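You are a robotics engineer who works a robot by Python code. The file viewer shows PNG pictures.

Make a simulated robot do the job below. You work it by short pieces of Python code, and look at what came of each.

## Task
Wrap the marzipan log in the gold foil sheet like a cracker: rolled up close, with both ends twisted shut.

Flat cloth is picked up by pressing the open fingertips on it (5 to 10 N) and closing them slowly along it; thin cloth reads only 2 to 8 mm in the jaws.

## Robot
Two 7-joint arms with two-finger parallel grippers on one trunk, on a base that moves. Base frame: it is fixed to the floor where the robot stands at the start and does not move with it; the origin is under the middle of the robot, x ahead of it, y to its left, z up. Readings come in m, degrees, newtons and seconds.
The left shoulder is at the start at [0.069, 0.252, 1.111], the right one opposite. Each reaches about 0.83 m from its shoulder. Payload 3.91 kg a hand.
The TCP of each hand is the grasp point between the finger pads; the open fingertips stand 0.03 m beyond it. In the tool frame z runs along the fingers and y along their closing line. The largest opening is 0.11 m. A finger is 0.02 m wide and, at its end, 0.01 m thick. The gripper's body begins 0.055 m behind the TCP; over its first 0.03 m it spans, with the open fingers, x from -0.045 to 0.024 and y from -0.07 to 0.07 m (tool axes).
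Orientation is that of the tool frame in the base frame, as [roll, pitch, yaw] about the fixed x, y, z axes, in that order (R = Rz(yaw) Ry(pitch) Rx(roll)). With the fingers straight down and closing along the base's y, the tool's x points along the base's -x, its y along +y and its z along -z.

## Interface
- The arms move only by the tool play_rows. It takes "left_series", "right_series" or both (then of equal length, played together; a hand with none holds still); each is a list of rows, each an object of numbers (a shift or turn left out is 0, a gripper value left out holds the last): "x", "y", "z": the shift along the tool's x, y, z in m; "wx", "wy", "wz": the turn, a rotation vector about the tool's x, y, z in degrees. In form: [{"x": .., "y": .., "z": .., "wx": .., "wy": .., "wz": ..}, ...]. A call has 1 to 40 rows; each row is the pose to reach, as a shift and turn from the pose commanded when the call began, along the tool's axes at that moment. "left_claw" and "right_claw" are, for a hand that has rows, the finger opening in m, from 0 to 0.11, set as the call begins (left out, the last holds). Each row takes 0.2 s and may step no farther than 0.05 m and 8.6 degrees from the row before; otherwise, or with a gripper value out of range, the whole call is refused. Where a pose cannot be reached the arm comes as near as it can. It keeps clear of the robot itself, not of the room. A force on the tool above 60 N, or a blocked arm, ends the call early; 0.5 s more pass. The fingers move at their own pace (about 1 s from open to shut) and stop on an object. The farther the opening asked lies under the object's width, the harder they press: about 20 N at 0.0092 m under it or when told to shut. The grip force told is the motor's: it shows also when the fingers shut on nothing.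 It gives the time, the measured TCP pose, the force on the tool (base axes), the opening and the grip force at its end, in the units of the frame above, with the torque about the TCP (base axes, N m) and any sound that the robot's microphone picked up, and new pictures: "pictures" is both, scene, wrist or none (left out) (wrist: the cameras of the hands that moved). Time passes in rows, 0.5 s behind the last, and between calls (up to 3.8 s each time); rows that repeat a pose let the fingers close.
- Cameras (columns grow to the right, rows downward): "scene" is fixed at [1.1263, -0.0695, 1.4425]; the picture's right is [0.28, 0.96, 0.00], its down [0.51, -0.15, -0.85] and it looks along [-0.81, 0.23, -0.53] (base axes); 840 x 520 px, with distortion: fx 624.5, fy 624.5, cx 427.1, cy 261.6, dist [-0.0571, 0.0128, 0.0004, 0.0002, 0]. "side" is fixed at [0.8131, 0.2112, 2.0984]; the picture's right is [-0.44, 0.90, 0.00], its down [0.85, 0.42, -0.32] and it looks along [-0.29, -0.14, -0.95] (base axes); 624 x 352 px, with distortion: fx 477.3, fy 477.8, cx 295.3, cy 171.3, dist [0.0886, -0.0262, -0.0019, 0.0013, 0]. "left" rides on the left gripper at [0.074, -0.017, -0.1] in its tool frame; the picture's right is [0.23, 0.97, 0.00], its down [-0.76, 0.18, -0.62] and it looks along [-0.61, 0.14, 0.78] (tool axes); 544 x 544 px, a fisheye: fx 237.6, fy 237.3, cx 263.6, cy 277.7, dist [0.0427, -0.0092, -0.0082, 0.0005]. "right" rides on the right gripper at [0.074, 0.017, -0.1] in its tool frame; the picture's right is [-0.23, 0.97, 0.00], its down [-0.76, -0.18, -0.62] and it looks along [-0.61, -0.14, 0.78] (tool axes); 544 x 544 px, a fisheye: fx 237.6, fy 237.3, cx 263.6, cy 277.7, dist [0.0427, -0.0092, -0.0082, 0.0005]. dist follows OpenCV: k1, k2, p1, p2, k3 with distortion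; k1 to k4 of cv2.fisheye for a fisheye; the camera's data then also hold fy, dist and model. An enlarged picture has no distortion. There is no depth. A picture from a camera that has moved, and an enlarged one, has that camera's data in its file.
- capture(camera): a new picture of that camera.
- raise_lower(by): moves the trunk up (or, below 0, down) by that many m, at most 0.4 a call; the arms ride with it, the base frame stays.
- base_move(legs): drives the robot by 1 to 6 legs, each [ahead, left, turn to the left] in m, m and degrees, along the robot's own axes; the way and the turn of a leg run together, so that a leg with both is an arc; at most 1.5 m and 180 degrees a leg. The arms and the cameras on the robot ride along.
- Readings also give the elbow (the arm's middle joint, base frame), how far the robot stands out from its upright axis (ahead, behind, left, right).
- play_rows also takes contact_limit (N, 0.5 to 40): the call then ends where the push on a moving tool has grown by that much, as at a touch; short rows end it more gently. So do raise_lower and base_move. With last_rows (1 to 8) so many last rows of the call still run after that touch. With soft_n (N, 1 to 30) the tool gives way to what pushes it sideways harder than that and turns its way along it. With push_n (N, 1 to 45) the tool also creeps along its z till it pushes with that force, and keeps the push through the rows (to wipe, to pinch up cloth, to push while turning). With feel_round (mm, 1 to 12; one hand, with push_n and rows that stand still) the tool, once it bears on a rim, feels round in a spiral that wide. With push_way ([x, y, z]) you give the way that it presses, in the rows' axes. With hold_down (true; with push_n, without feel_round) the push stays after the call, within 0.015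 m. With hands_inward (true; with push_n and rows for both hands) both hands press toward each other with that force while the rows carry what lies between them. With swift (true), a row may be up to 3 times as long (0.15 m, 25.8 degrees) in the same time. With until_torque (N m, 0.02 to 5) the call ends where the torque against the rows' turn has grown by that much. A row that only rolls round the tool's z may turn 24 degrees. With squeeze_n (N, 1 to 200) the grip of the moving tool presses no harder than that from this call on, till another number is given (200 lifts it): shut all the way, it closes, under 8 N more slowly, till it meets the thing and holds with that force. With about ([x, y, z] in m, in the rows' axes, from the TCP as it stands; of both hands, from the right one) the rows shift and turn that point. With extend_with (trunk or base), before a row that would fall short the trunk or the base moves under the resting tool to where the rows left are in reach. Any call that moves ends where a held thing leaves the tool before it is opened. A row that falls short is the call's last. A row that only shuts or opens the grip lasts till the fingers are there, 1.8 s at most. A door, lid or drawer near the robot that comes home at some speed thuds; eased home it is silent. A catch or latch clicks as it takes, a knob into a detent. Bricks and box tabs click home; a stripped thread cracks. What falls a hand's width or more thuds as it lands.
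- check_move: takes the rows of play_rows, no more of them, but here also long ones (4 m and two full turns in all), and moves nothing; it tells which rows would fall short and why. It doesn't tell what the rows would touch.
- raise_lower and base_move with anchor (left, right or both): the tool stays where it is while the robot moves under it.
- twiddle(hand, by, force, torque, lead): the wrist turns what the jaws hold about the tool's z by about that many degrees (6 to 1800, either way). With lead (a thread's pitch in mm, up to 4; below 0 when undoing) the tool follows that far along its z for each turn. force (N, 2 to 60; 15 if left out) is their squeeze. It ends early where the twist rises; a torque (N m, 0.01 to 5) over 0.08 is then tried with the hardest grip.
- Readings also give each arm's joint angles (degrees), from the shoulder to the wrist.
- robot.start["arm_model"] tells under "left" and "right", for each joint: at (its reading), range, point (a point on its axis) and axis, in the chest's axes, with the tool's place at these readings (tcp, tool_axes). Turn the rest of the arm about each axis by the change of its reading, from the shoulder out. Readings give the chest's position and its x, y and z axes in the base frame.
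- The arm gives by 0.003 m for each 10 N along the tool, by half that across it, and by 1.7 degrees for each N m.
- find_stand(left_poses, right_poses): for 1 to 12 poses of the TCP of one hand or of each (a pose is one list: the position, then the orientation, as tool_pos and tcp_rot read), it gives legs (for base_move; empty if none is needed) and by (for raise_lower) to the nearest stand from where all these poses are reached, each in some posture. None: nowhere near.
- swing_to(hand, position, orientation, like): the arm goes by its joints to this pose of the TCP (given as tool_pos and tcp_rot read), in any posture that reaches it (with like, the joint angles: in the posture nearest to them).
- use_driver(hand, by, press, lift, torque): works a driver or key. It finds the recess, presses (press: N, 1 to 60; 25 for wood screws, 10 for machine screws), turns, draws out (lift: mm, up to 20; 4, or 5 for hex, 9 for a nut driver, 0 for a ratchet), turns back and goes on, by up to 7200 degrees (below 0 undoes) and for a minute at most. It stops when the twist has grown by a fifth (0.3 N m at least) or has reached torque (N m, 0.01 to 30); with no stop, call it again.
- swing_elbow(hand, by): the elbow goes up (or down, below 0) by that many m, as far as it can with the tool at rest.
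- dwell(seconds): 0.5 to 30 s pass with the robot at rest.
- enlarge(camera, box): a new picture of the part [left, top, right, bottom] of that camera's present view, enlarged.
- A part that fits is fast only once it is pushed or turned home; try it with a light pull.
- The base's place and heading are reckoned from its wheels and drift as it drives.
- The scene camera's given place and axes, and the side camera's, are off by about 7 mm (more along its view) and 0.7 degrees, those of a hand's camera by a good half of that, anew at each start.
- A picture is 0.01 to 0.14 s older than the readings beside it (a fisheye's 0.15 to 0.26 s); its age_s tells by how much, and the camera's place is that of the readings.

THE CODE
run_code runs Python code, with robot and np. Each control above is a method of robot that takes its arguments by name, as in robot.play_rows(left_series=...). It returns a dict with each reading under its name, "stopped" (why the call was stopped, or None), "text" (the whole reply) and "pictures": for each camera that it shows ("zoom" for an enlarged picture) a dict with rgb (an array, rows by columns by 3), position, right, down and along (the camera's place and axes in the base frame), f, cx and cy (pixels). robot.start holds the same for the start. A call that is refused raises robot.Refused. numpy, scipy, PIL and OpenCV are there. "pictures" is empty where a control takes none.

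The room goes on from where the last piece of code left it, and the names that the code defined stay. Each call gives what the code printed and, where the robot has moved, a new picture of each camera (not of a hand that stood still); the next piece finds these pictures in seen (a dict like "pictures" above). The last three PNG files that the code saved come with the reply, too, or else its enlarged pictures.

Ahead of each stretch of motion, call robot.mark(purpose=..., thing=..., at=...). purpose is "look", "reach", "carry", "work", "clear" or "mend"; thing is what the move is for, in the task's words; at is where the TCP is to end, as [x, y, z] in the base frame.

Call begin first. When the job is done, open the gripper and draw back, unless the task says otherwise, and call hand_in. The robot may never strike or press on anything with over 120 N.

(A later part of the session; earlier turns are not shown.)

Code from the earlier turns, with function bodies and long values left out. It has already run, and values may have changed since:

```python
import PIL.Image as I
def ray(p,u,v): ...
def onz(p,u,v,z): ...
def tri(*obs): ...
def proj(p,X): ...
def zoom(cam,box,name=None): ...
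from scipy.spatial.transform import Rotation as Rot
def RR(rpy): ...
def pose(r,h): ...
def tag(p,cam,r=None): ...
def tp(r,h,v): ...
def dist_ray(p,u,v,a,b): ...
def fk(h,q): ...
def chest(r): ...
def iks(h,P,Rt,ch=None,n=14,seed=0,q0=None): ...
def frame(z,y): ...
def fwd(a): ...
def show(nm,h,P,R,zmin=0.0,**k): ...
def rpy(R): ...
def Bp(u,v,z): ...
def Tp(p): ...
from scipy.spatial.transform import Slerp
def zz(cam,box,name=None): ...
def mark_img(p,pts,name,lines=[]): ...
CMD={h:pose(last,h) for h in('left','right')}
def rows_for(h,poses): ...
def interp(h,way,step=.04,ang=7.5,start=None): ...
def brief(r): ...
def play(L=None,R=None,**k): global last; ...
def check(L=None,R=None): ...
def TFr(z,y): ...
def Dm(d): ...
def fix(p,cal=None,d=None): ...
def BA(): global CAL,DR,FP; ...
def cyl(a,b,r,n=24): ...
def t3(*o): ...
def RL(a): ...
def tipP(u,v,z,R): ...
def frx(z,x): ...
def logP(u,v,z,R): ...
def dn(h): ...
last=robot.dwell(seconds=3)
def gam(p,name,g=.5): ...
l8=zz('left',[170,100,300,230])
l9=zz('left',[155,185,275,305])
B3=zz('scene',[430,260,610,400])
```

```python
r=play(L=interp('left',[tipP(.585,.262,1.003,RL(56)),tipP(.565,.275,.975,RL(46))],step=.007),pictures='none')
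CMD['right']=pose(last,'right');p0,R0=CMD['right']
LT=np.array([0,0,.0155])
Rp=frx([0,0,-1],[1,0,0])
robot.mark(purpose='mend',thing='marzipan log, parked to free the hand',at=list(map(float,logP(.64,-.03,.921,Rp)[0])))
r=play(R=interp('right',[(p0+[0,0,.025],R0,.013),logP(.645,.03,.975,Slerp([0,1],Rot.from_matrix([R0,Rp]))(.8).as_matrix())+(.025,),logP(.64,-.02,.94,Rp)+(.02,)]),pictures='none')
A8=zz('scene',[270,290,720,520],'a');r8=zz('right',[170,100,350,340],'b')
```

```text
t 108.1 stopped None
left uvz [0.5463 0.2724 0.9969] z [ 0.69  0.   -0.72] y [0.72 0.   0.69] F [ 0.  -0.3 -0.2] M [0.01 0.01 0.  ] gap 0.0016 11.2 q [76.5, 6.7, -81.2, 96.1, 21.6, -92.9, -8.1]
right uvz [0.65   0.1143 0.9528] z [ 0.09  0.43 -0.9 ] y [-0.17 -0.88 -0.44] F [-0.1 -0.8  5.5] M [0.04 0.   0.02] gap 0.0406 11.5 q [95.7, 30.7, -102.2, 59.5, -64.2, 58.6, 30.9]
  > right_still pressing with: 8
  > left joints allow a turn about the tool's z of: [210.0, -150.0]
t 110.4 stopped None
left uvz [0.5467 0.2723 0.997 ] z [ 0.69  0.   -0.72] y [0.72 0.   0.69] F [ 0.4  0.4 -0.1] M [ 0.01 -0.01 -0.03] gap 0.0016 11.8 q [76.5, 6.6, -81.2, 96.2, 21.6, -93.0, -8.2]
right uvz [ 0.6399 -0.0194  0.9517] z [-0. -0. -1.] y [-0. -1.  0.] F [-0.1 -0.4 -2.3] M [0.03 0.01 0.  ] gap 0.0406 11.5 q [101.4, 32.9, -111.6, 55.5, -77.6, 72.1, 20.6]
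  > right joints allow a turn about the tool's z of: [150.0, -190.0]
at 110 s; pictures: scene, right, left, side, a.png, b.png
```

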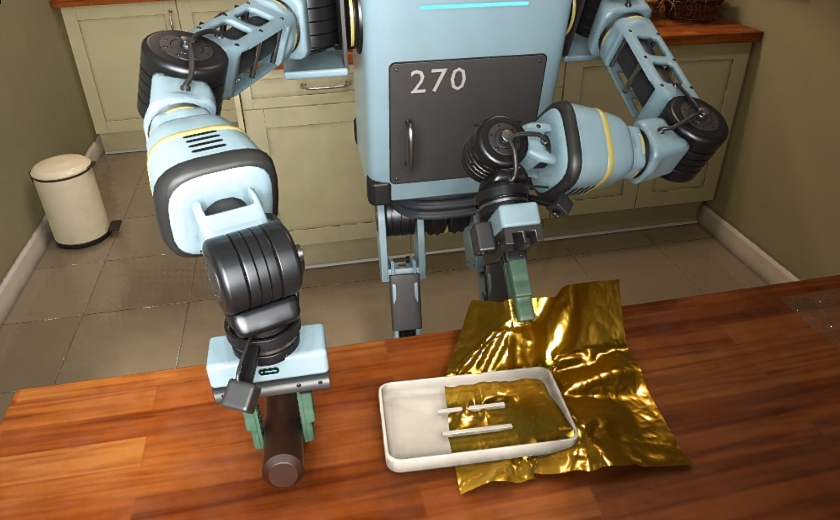

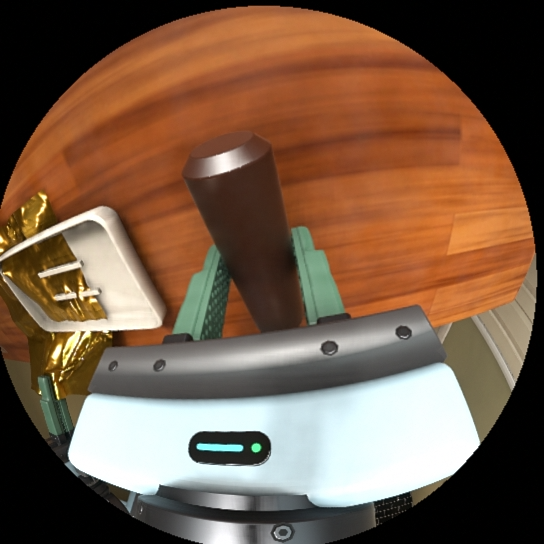

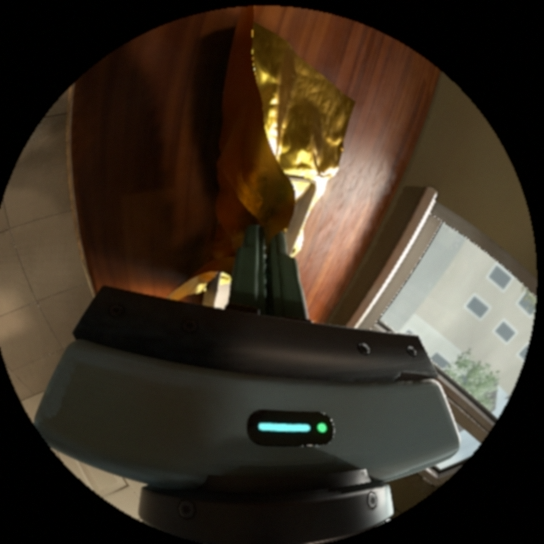

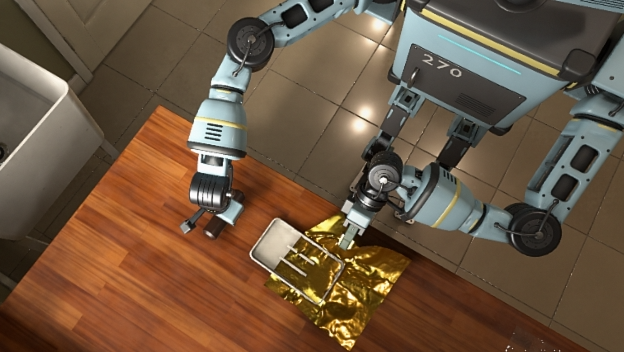

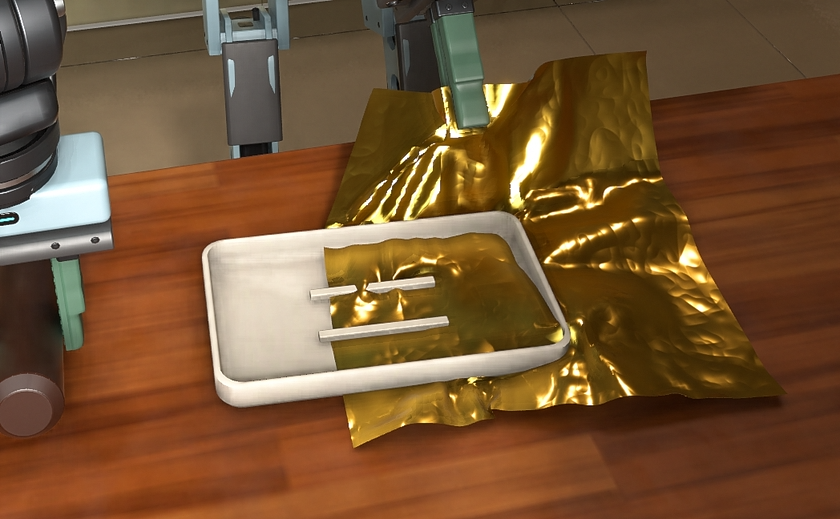

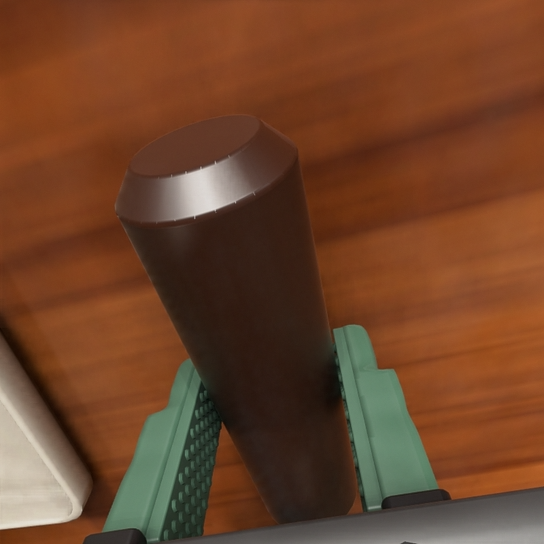

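```python
r=play(R=interp('right',[logP(.64,-.02,.915,Rp)],step=.0025),contact_limit=3,pictures='none')
r=play(R=[CMD['right']]*3,right_claw=.056,pictures='none')
A8=zz('scene',[220,380,360,500],'a')
last=robot.dwell(seconds=.7)
A9=zz('scene',[220,380,360,500],'b');r8=zz('right',[170,100,350,340],'c')
d8=zz('side',[235,195,420,352]);A10=zz('scene',[360,270,720,520])
```

```text
t 111.7 stopped stopped in row 4 (right hand): the force on the tool changed by as much as was asked; the commanded pose now lies on the row's line, as far along as the tool got
left uvz [0.5466 0.2724 0.9969] z [ 0.69  0.   -0.72] y [0.72 0.   0.69] F [-0.2 -0.2  0.3] M [-0.    0.01  0.02] gap 0.0016 11.7 q [76.5, 6.6, -81.2, 96.1, 21.6, -92.9, -8.2]
right uvz [ 0.6404 -0.0206  0.9475] z [-0. -0. -1.] y [-0. -1.  0.] F [ 1.6 -0.1 -2.1] M [ 0.04 -0.01 -0.01] gap 0.0406 11.1 q [100.9, 32.7, -111.6, 55.1, -77.7, 71.8, 20.5]
  > right joints allow a turn about the tool's z of: [150.0, -190.0]
  > stopped in row 4 (right hand): the force on the tool changed by as much as was asked; the commanded pose now lies on the row's line, as far along as the tool got
t 112.8 stopped None
left uvz [0.5464 0.2725 0.9967] z [ 0.69 -0.   -0.72] y [0.72 0.   0.69] F [ 0.8 -0.1  0.4] M [0.05 0.02 0.02] gap 0.0016 11.8 q [76.5, 6.6, -81.2, 96.1, 21.6, -92.9, -8.2]
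right uvz [ 0.6414 -0.0209  0.9466] z [-0. -0. -1.] y [-0. -1.  0.] F [-0.7  0.3 -0.5] M [ 0.   -0.01  0.  ] gap 0.0556 0.2 q [100.9, 32.8, -111.6, 55.0, -77.6, 71.8, 20.3]
  > left_mean force: [-0.12, -0.17, -0.15]
  > right_mean force: [0.11, -0.35, -0.77]
  > right joints allow a turn about the tool's z of: [150.0, -190.0]
at 114 s; pictures: scene, right, side, a.png, b.png, c.png
```

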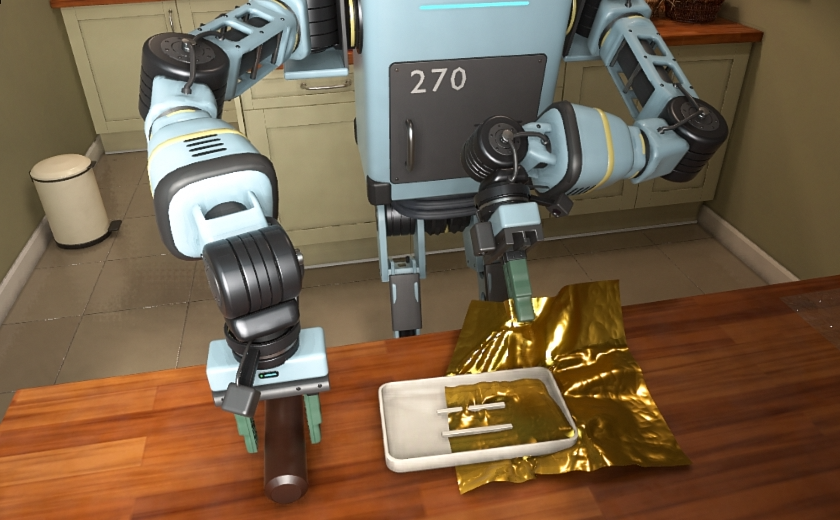

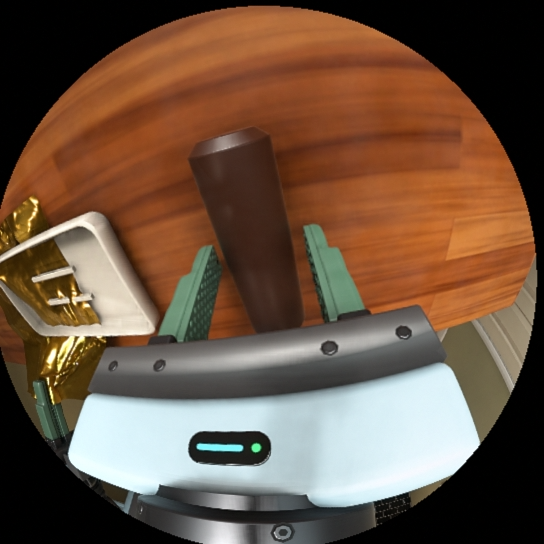

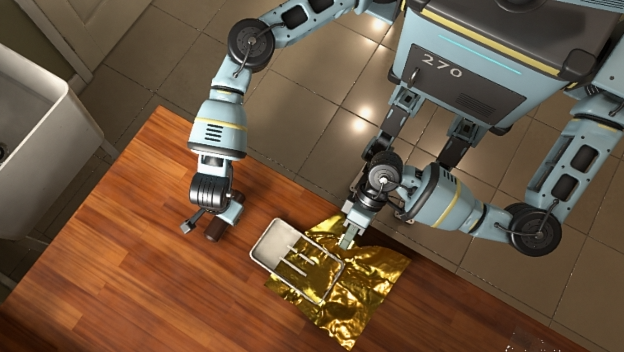

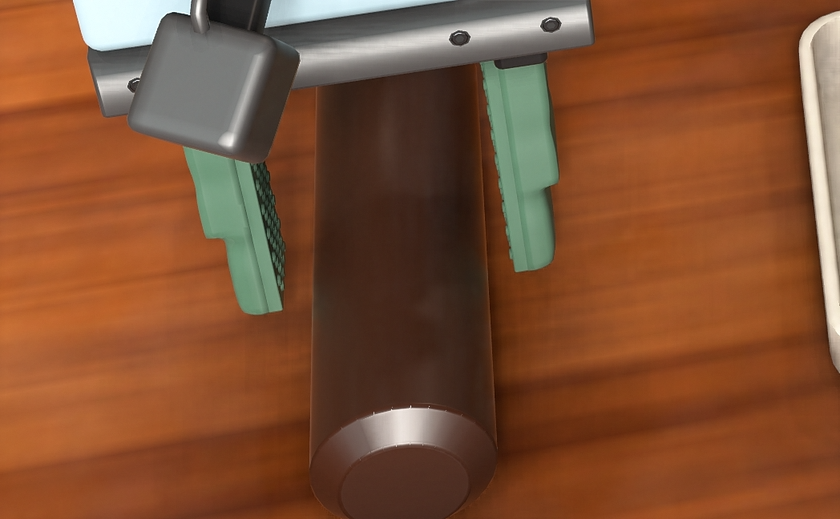

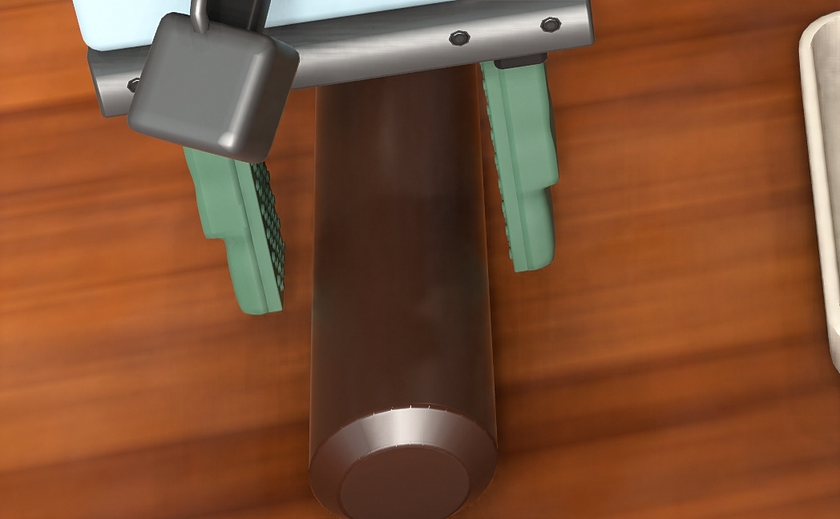

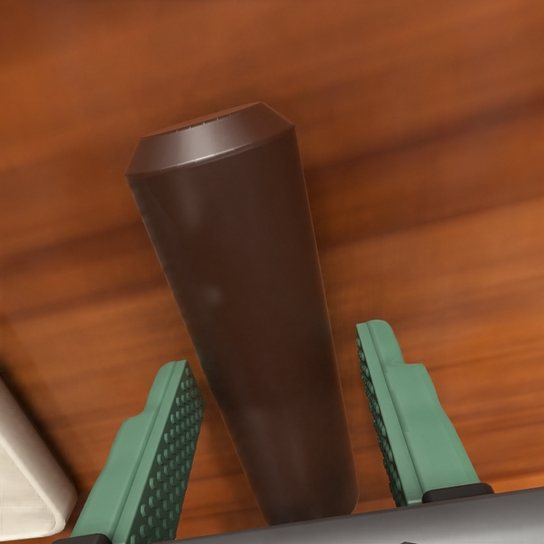

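```python
d8=zz('side',[240,205,380,325],'a');A10=zz('scene',[365,340,605,490],'b')
```

```text
at 114 s; pictures: a.png, b.png
```

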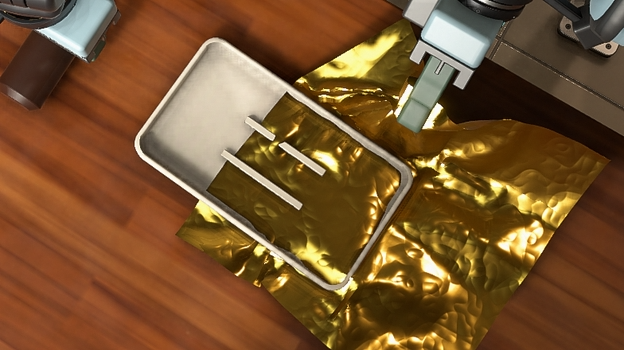

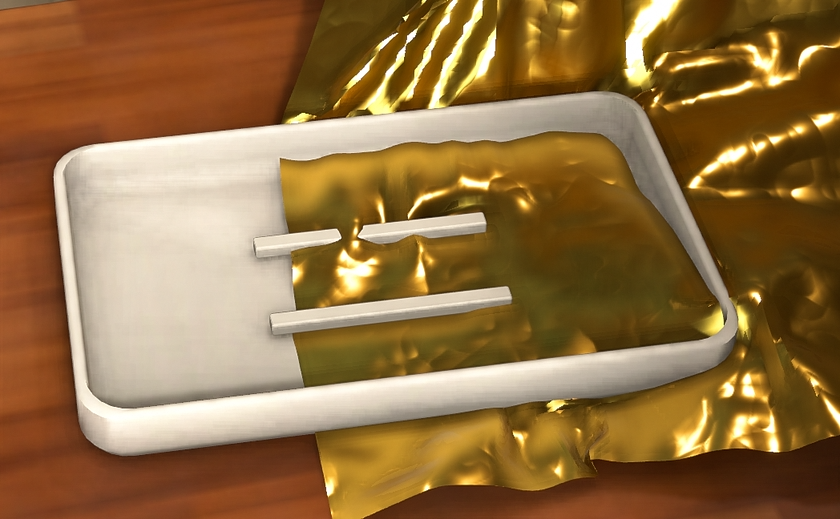

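```python
for nm,a_,b_ in[('nr',(64,152),(212,39)),('fr',(90,405),(136,145)),('nl',(630,97),(412,176)),('fl',(730,325),(342,290)),('rail L',(484,216),(323,171)),('rail R',(256,241),(247,119))]: print(nm,t3((A10,*a_),(d8,*b_)))
Rq=frx([-.1,.5,-.86],[1,0,0])
def lowpt(R,g=0.0):
    c=[R@np.array([x,y,.03]) for x in(-.01,.01) for y in(-.01-g/2,.01+g/2)]
    c.sort(key=lambda v:v[2]);return (c[0]+c[1])/2
PRESS=Bp(.640,.226,.909)
Pq=PRESS-lowpt(Rq);print(Tp(Pq))
p0,R0=CMD['right']
Rw=interp('right',[(p0+[0,0,.05],R0,.025),(Bp(.645,.12,.995),Slerp([0,1],Rot.from_matrix([R0,Rq]))(.7).as_matrix(),.035),(Pq+[0,0,.02],Rq,.025)])
c=check(R=Rw+[(Pq-[0,0,.005],Rq)])
```

```text
nr (array([0.5847, 0.0943, 0.9254]), [0.0004, 0.0004])
fr (array([0.6927, 0.0862, 0.924 ]), [0.0012, 0.0012])
nl (array([0.598 , 0.2957, 0.9223]), [0.0, 0.0])
fl (array([0.7045, 0.2895, 0.9217]), [0.0023, 0.0023])
rail L (array([0.6305, 0.2307, 0.9102]), [0.0004, 0.0004])
rail R (array([0.6253, 0.153 , 0.9102]), [0.0007, 0.0007])
[0.643  0.2196 0.9398]
every row is in reach
at 114 s; pictures: scene, side
```

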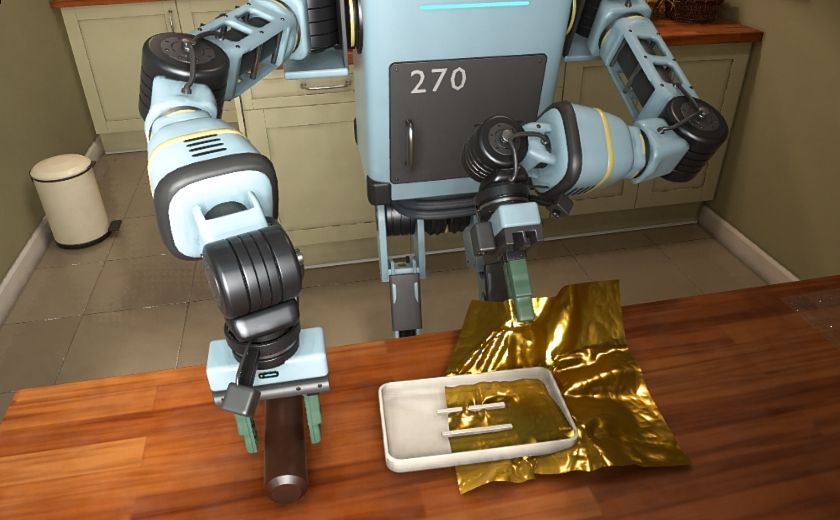

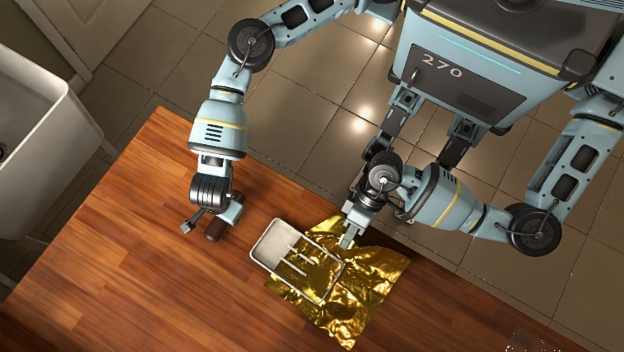

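```python
PRESS=Bp(.632,.221,.910);Pq=PRESS-lowpt(Rq)
robot.mark(purpose='mend',thing='tray that is caught in the foil',at=list(map(float,Pq)))
r=play(R=interp('right',[(p0+[0,0,.045],R0,.023)]),pictures='none')
r=play(R=interp('right',[(Bp(.64,.11,.995),Slerp([0,1],Rot.from_matrix([R0,Rq]))(.7).as_matrix(),.03),(Pq+[0,0,.014],Rq,.022)]),right_claw=0.0,pictures='none')
r=play(R=interp('right',[(Pq-[0,0,.008],Rq)],step=.0025),contact_limit=5,pictures='none')
A10=zz('scene',[365,300,685,500],'b')
```

```text
t 114.4 stopped None
left uvz [0.5465 0.2725 0.9965] z [ 0.69 -0.   -0.72] y [0.72 0.   0.69] F [-0.3  1.  -0.4] M [ 0.02  0.02 -0.01] gap 0.0016 12.2 q [76.5, 6.6, -81.2, 96.1, 21.6, -92.9, -8.2]
right uvz [ 0.64   -0.0215  0.9935] z [-0. -0. -1.] y [-0. -1.  0.] F [ 0.3  0.4 -0.6] M [-0.01  0.02 -0.02] gap 0.0556 0.1 q [105.4, 34.4, -110.7, 57.9, -77.4, 76.1, 21.4]
  > right joints allow a turn about the tool's z of: [150.0, -190.0]
t 117.0 stopped None
left uvz [0.5466 0.2726 0.9968] z [ 0.69 -0.   -0.72] y [0.72 0.   0.69] F [-0.4  1.4  0.4] M [-0.01 -0.02 -0.01] gap 0.0016 12.1 q [76.5, 6.6, -81.2, 96.1, 21.6, -92.9, -8.2]
right uvz [0.6346 0.2147 0.9564] z [-0.1   0.5  -0.86] y [-0.   -0.87 -0.5 ] F [ 0.2  0.7 -0.7] M [-0.02  0.01 -0.01] gap 0.0 14.2 q [92.0, 17.6, -95.3, 48.3, -60.7, 69.5, 21.0]
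  > right joints allow a turn about the tool's z of: [160.0, -190.0]
t 119.5 stopped stopped in row 9 (right hand): the force on the tool changed by as much as was asked; the commanded pose now lies on the row's line, as far along as the tool got
left uvz [0.5464 0.2725 0.9968] z [ 0.69 -0.   -0.72] y [0.72 0.   0.69] F [-0.   0.2  0.6] M [-0.01  0.01  0.01] gap 0.0016 12.0 q [76.5, 6.6, -81.2, 96.1, 21.6, -92.9, -8.2]
right uvz [0.6338 0.2154 0.9391] z [-0.1   0.5  -0.86] y [-0.   -0.87 -0.5 ] F [-0.1 -0.3  0.7] M [0.01 0.03 0.01] gap 0.0 14.5 q [90.4, 16.5, -95.2, 46.0, -60.9, 68.9, 19.3]
  > right joints allow a turn about the tool's z of: [160.0, -190.0]
  > stopped in row 9 (right hand): the force on the tool changed by as much as was asked; the commanded pose now lies on the row's line, as far along as the tool got
at 120 s; pictures: scene, right, side, b.png
```

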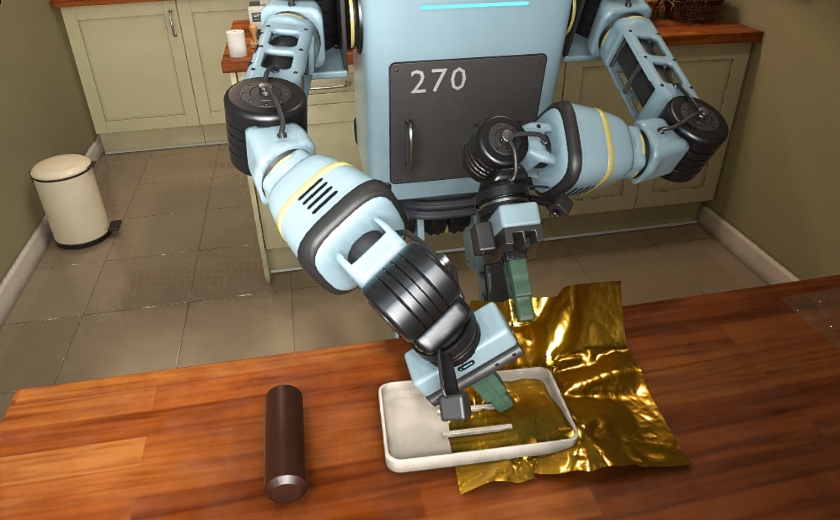

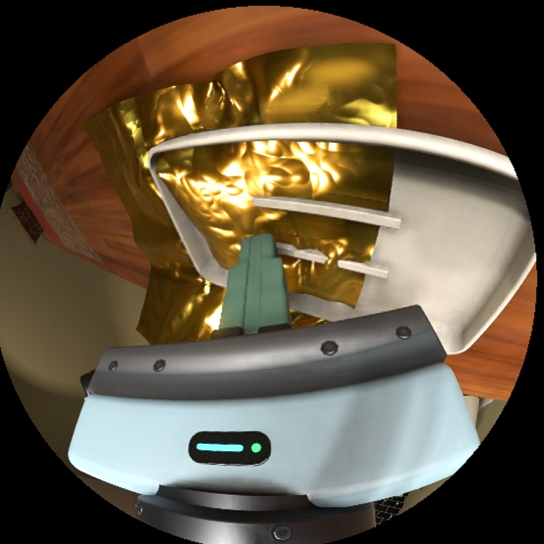

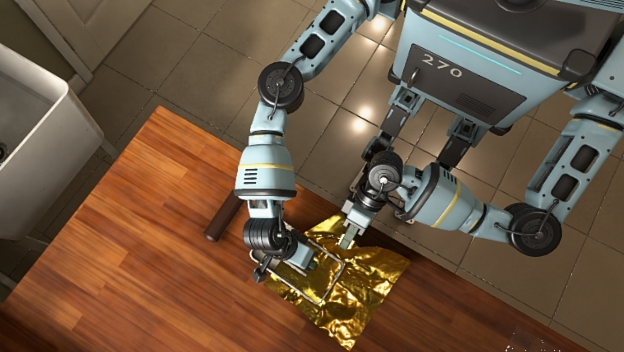

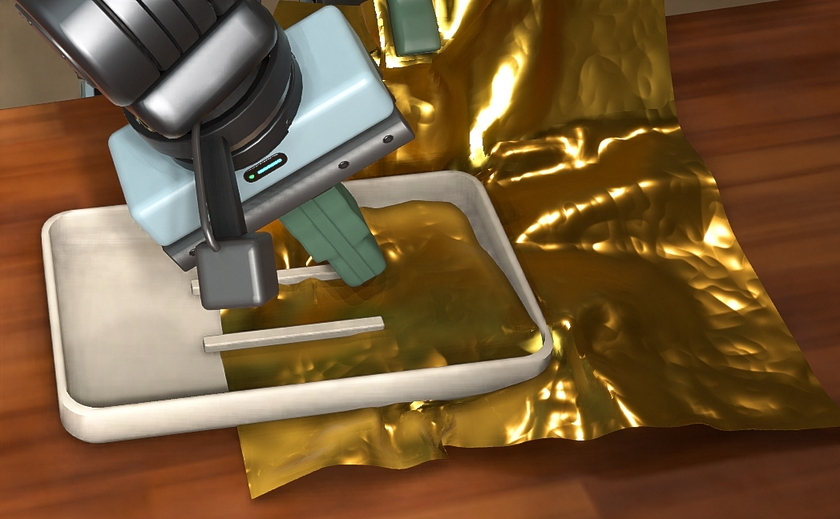

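```python
p0,R0=CMD['right']
r=play(L=interp('left',[tipP(.575,.27,.986,RL(52))],step=.004),R=interp('right',[(p0-[0,0,.003],R0)],step=.001),left_claw=0,squeeze_n=20,pictures='none')
r=play(L=interp('left',[tipP(.576,.268,1.022,RL(55))],step=.002),contact_limit=12,pictures='none')
A10=zz('scene',[400,280,720,500],'a');r8=zz('right',[120,110,410,340],'b')
```

```text
t 121.0 stopped None
left uvz [0.5572 0.2682 1.0098] z [ 0.62  0.   -0.79] y [0.79 0.   0.62] F [0.2 0.2 0.1] M [0.01 0.02 0.  ] gap 0.0015 20.9 q [78.3, 4.7, -77.3, 91.1, 28.8, -93.2, -12.7]
right uvz [0.6336 0.2151 0.939 ] z [-0.1   0.5  -0.86] y [-0.   -0.86 -0.5 ] F [ 0.2 -1.6  6.5] M [0.03 0.03 0.  ] gap 0.0 14.7 q [90.3, 16.4, -95.2, 45.9, -60.8, 68.9, 19.2]
  > left joints allow a turn about the tool's z of: [190.0, -150.0]
  > right joints allow a turn about the tool's z of: [160.0, -190.0]
t 125.4 stopped None
left uvz [0.5609 0.2659 1.0476] z [ 0.57  0.   -0.82] y [ 0.82 -0.    0.57] F [ 0.1  0.2 -2.9] M [-0.    0.01  0.  ] gap 0.0015 20.2 q [81.6, 3.3, -73.2, 90.0, 34.4, -97.0, -15.7]
right uvz [0.6354 0.2151 0.9397] z [-0.1   0.5  -0.86] y [-0.   -0.86 -0.5 ] F [-0.9  0.5  7.8] M [0.07 0.06 0.  ] gap 0.0 14.6 q [90.2, 16.3, -95.1, 45.5, -60.7, 68.9, 19.0]
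  > left joints allow a turn about the tool's z of: [180.0, -150.0]
at 125 s; pictures: scene, left, side, a.png, b.png
```

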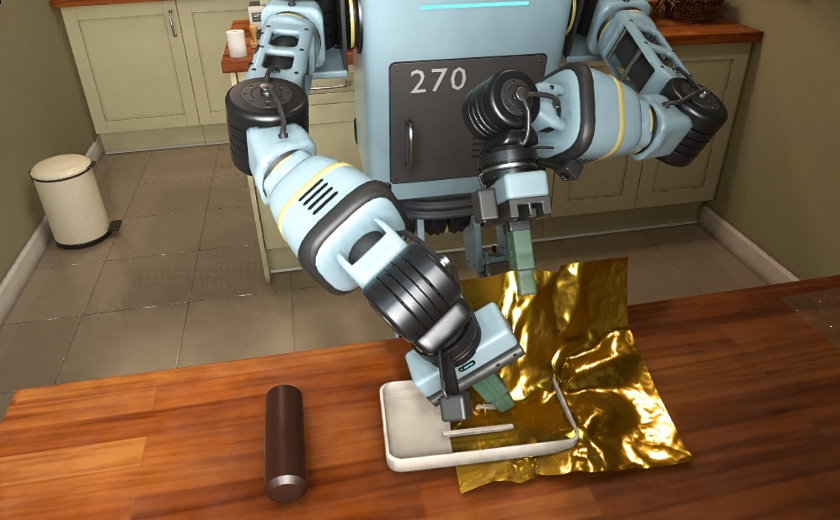

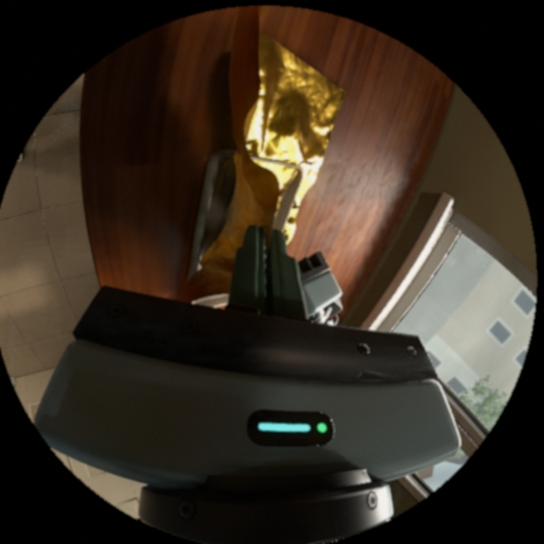

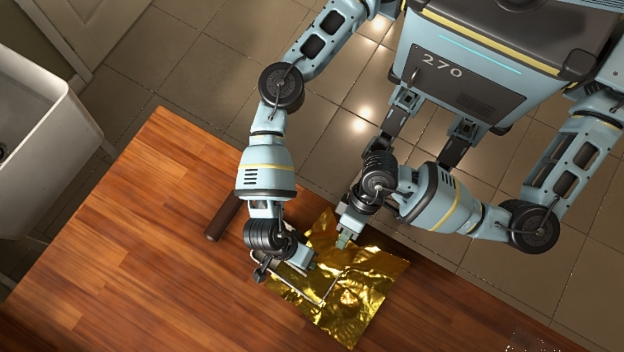

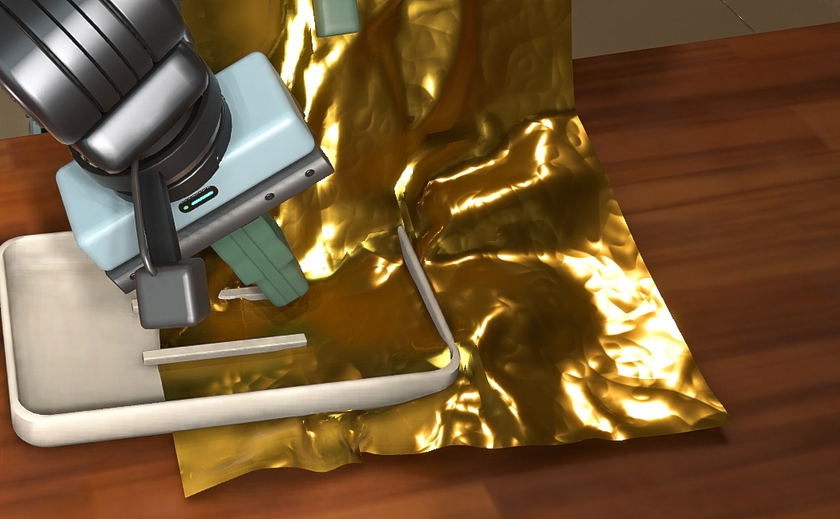

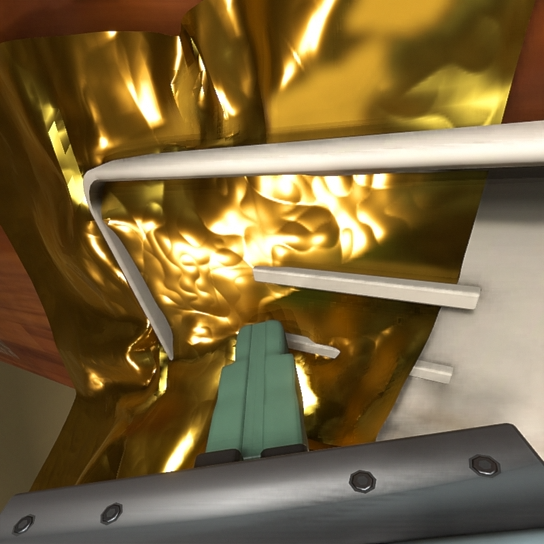

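```python
Rq2=frx([-.05,.61,-.79],[1,0,0])
Pq2=Bp(.645,.143,.905)-lowpt(Rq2)
p0,R0=CMD['right']
Rw=interp('right',[(p0+Bp(0,-.005,.018),R0,.01),(Pq2+[0,0,.012],Rq2,.02)])
r=play(L=interp('left',[tipP(.585,.268,1.02,RL(56))],step=.004),R=Rw,pictures='none')
r=play(R=interp('right',[(Pq2-[0,0,.008],Rq2)],step=.0025),contact_limit=5,pictures='none')
p0,R0=CMD['right']
r=play(R=interp('right',[(p0-[0,0,.004],R0)],step=.002),pictures='none')
r=play(L=interp('left',[tipP(.61,.268,1.085,RL(60))],step=.004),contact_limit=10,pictures='none')
A10=zz('scene',[400,230,720,500],'a');r8=zz('right',[60,90,410,340],'b')
```

```text
t 127.2 stopped None
left uvz [0.5693 0.2657 1.0464] z [ 0.56 -0.   -0.83] y [0.83 0.   0.56] F [ 0.1 -0.6 -0.3] M [-0.03  0.02  0.04] gap 0.0015 20.0 q [81.8, 3.0, -72.5, 87.5, 35.3, -95.7, -17.2]
right uvz [0.6491 0.1318 0.9464] z [-0.05  0.61 -0.79] y [ 0.   -0.79 -0.61] F [ 0.4 -0.3 -0.1] M [ 0.01 -0.02  0.  ] gap 0.0 15.0 q [87.6, 24.6, -89.1, 42.4, -56.1, 71.8, 6.3]
  > left joints allow a turn about the tool's z of: [180.0, -150.0]
  > right joints allow a turn about the tool's z of: [170.0, -180.0]
t 129.5 stopped stopped in row 8 (right hand): the force on the tool changed by as much as was asked; the commanded pose now lies on the row's line, as far along as the tool got
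left uvz [0.5693 0.2656 1.0461] z [ 0.56 -0.   -0.83] y [0.83 0.   0.56] F [-0.5 -0.   0.2] M [-0.03 -0.03 -0.03] gap 0.0015 20.0 q [81.8, 3.0, -72.5, 87.5, 35.3, -95.7, -17.2]
right uvz [0.6472 0.1327 0.9334] z [-0.05  0.61 -0.79] y [ 0.   -0.79 -0.61] F [-0.4 -0.2  0.6] M [-0.01 -0.02 -0.02] gap 0.0 14.7 q [86.5, 24.1, -89.0, 41.3, -56.3, 71.3, 5.3]
  > right joints allow a turn about the tool's z of: [170.0, -180.0]
  > stopped in row 8 (right hand): the force on the tool changed by as much as was asked; the commanded pose now lies on the row's line, as far along as the tool got
t 130.3 stopped None
left uvz [0.5693 0.2655 1.0482] z [ 0.56 -0.   -0.83] y [0.83 0.   0.56] F [1.  0.7 0.2] M [-0.02 -0.02  0.  ] gap 0.0015 20.1 q [81.7, 3.0, -72.5, 87.5, 35.3, -95.7, -17.3]
right uvz [0.6471 0.1326 0.9333] z [-0.05  0.61 -0.79] y [ 0.   -0.79 -0.61] F [-1.  -0.6  7.2] M [ 0.06 -0.    0.  ] gap 0.0 14.5 q [86.2, 23.8, -88.8, 40.8, -56.1, 71.3, 4.8]
  > right joints allow a turn about the tool's z of: [170.0, -180.0]
t 132.9 stopped stopped in row 10 (left hand): the force on the tool changed by as much as was asked; the commanded pose now lies on the row's line, as far along as the tool got
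left uvz [0.5818 0.2651 1.0759] z [ 0.53 -0.   -0.85] y [0.85 0.   0.53] F [ 0.  -1.2 -1.7] M [ 0.01  0.01 -0.04] gap 0.0015 19.9 q [84.9, 1.5, -69.5, 83.5, 39.0, -97.2, -20.7]
right uvz [0.6495 0.1321 0.938 ] z [-0.05  0.63 -0.78] y [ 0.   -0.78 -0.63] F [-0.2  0.1  1.9] M [ 0.03 -0.04  0.  ] gap 0.0 14.4 q [86.5, 24.3, -88.3, 41.5, -55.8, 71.3, 4.8]
  > left joints allow a turn about the tool's z of: [170.0, -150.0]
  > stopped in row 10 (left hand): the force on the tool changed by as much as was asked; the commanded pose now lies on the row's line, as far along as the tool got
at 134 s; pictures: scene, right, left, side, a.png, b.png
```

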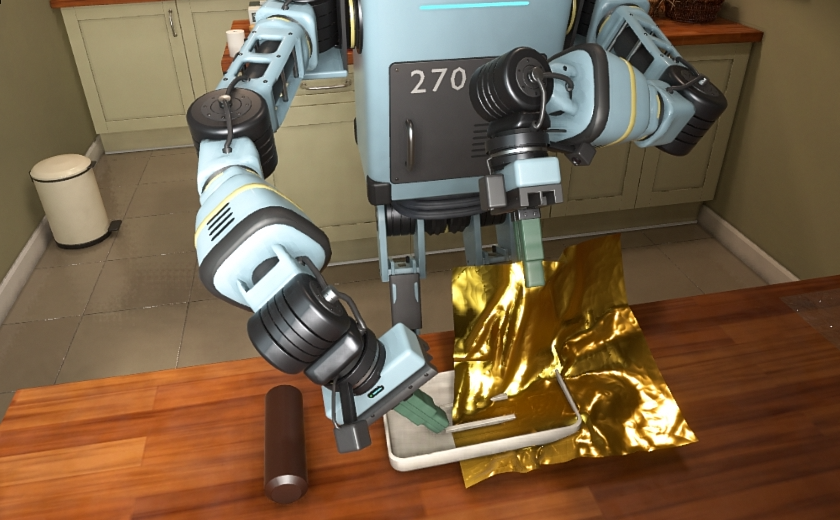

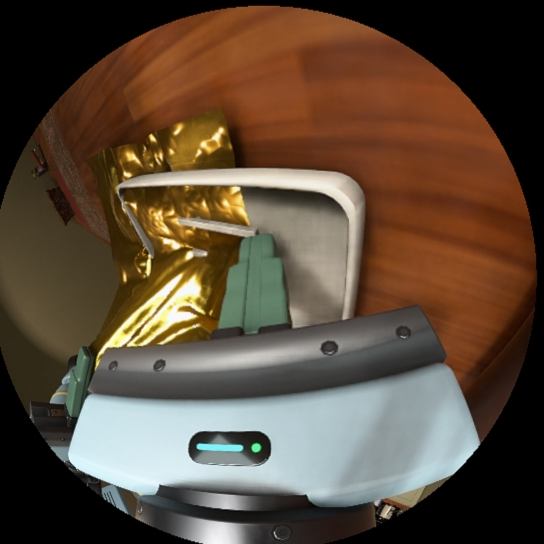

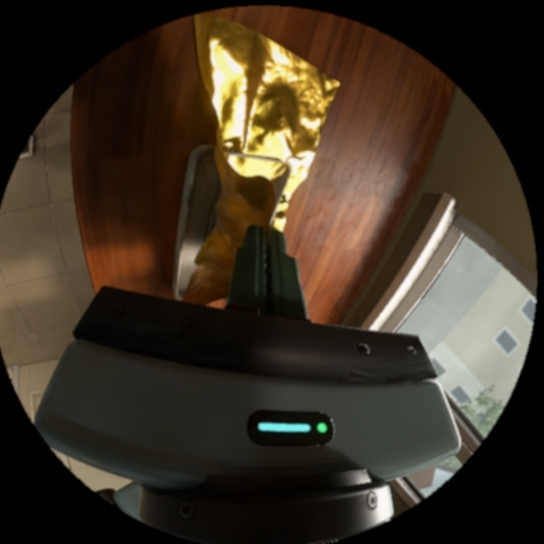

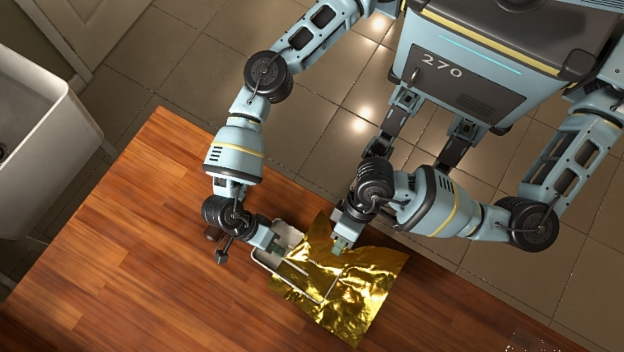

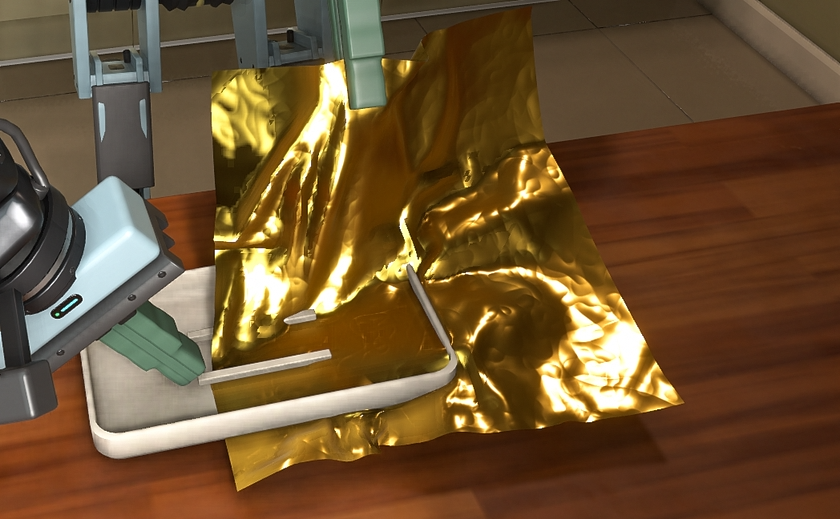

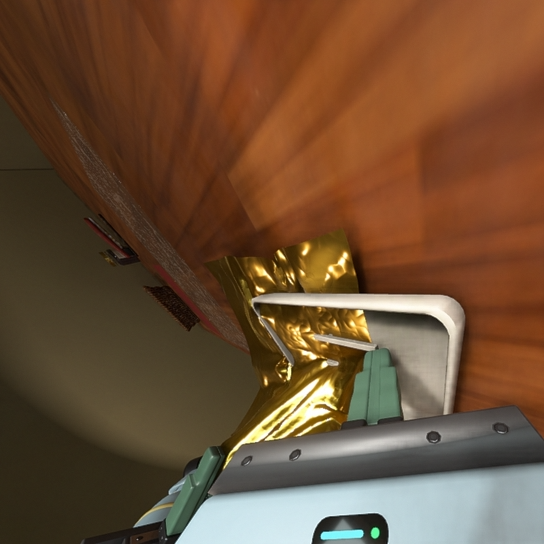

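```python
p0,R0=CMD['right']
r=play(R=interp('right',[(Bp(.6475,.1326,.927),Rq2)],step=.003),pictures='none')
r=play(L=interp('left',[tipP(.62,.262,1.088,RL(61))],step=.003),contact_limit=16,pictures='none')
A10=zz('scene',[400,200,720,500],'a');r8=zz('right',[90,130,290,340],'b')
```

```text
t 134.1 stopped None
left uvz [0.5802 0.2655 1.0738] z [ 0.53 -0.   -0.85] y [0.85 0.   0.53] F [ 0.1 -0.7 -3.5] M [-0.    0.03 -0.03] gap 0.0015 20.2 q [84.7, 1.6, -69.6, 83.6, 39.0, -97.2, -20.6]
right uvz [0.6499 0.1321 0.9371] z [-0.05  0.63 -0.78] y [ 0.   -0.78 -0.63] F [-1.   1.   6.1] M [ 0.12 -0.02  0.04] gap 0.0 14.5 q [86.3, 23.9, -88.2, 40.5, -55.7, 71.6, 4.3]
  > right joints allow a turn about the tool's z of: [170.0, -180.0]
t 137.8 stopped None
left uvz [0.6036 0.2625 1.1115] z [ 0.48  0.   -0.88] y [ 0.88 -0.    0.48] F [  0.3  -2.2 -11.7] M [ 0.08  0.1  -0.03] gap 0.0016 20.0 q [89.5, -1.7, -65.9, 74.2, 43.5, -97.9, -26.6]
right uvz [0.6516 0.1307 0.9468] z [-0.04  0.64 -0.77] y [ 0.   -0.77 -0.64] F [-2.1 -0.7 26.6] M [ 0.28 -0.14 -0.05] gap 0.0 14.5 q [86.9, 24.6, -87.8, 41.3, -55.2, 71.6, 4.5]
  > left joints allow a turn about the tool's z of: [160.0, -160.0]
at 138 s; pictures: scene, right, left, side, a.png, b.png
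```

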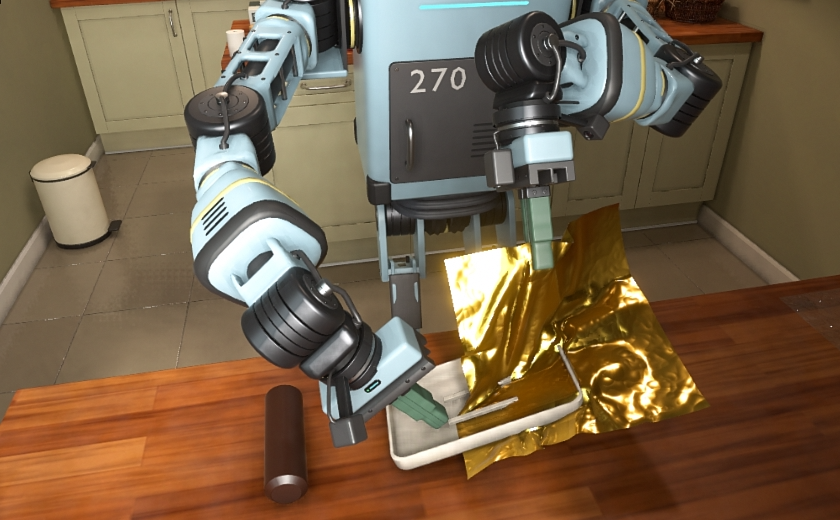

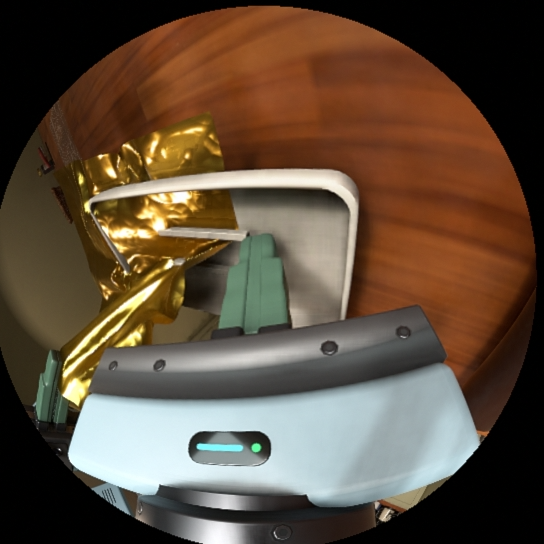

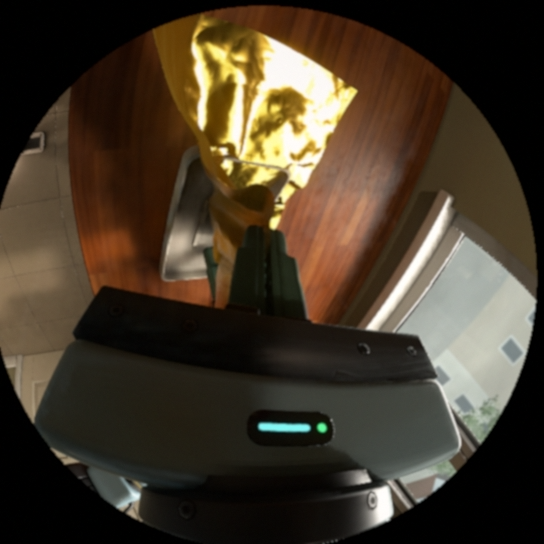

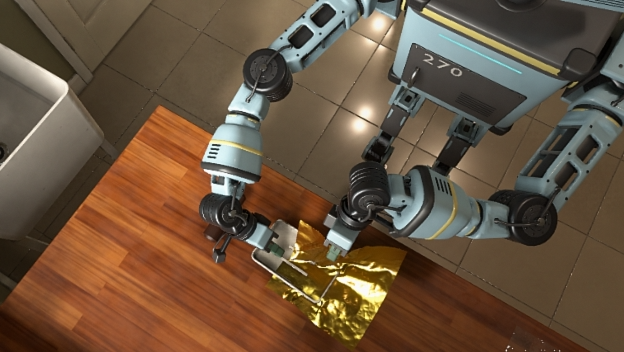

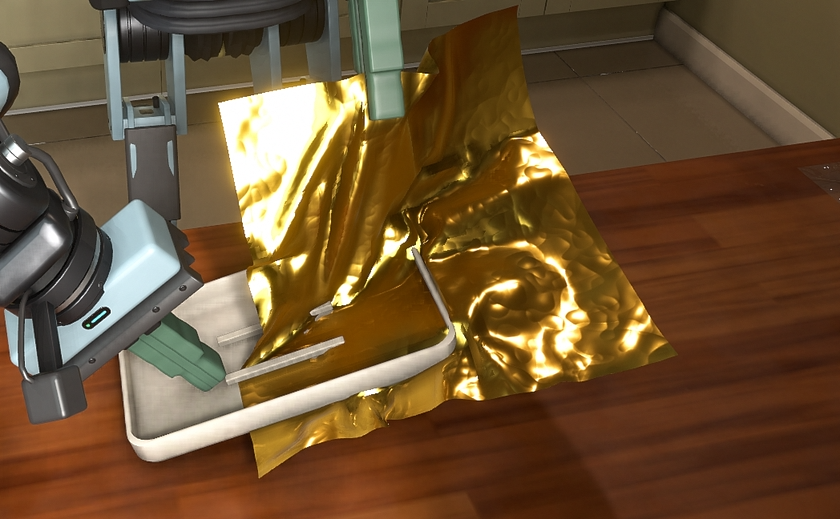

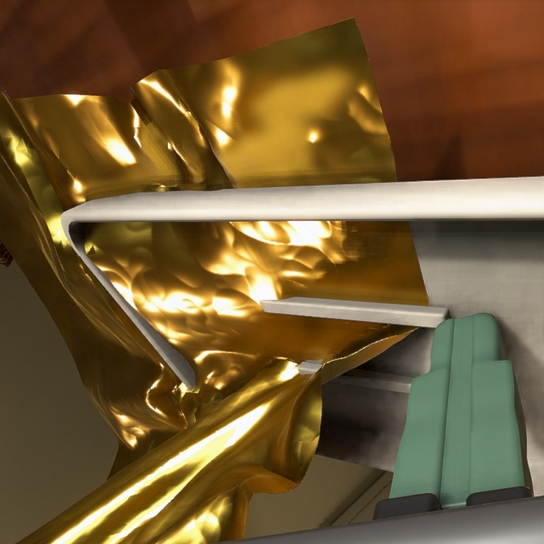

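```python
r=play(L=interp('left',[tipP(.655,.258,1.098,RL(64))],step=.004),R=interp('right',[(Bp(.6475,.1326,.920),Rq2)],step=.001),pictures='none')
A10=zz('scene',[400,200,720,500],'a');r8=zz('right',[90,130,290,340],'b')
```

```text
t 142.0 stopped None
left uvz [0.6396 0.2574 1.1223] z [ 0.43  0.   -0.9 ] y [ 0.9  -0.    0.43] F [  0.6  -4.  -18.5] M [ 0.01  0.2  -0.04] gap 0.0016 20.2 q [93.4, -6.8, -64.0, 58.5, 46.0, -94.1, -34.6]
right uvz [0.6497 0.1346 0.9364] z [-0.04  0.63 -0.78] y [ 0.01 -0.78 -0.63] F [-2.8  3.5 37.1] M [ 0.56 -0.23 -0.01] gap 0.0 14.4 q [86.1, 23.9, -88.0, 40.9, -55.7, 70.8, 4.2]
  > left joints allow a turn about the tool's z of: [140.0, -170.0]
  > right joints allow a turn about the tool's z of: [170.0, -180.0]
at 142 s; pictures: scene, right, left, side, a.png, b.png
```

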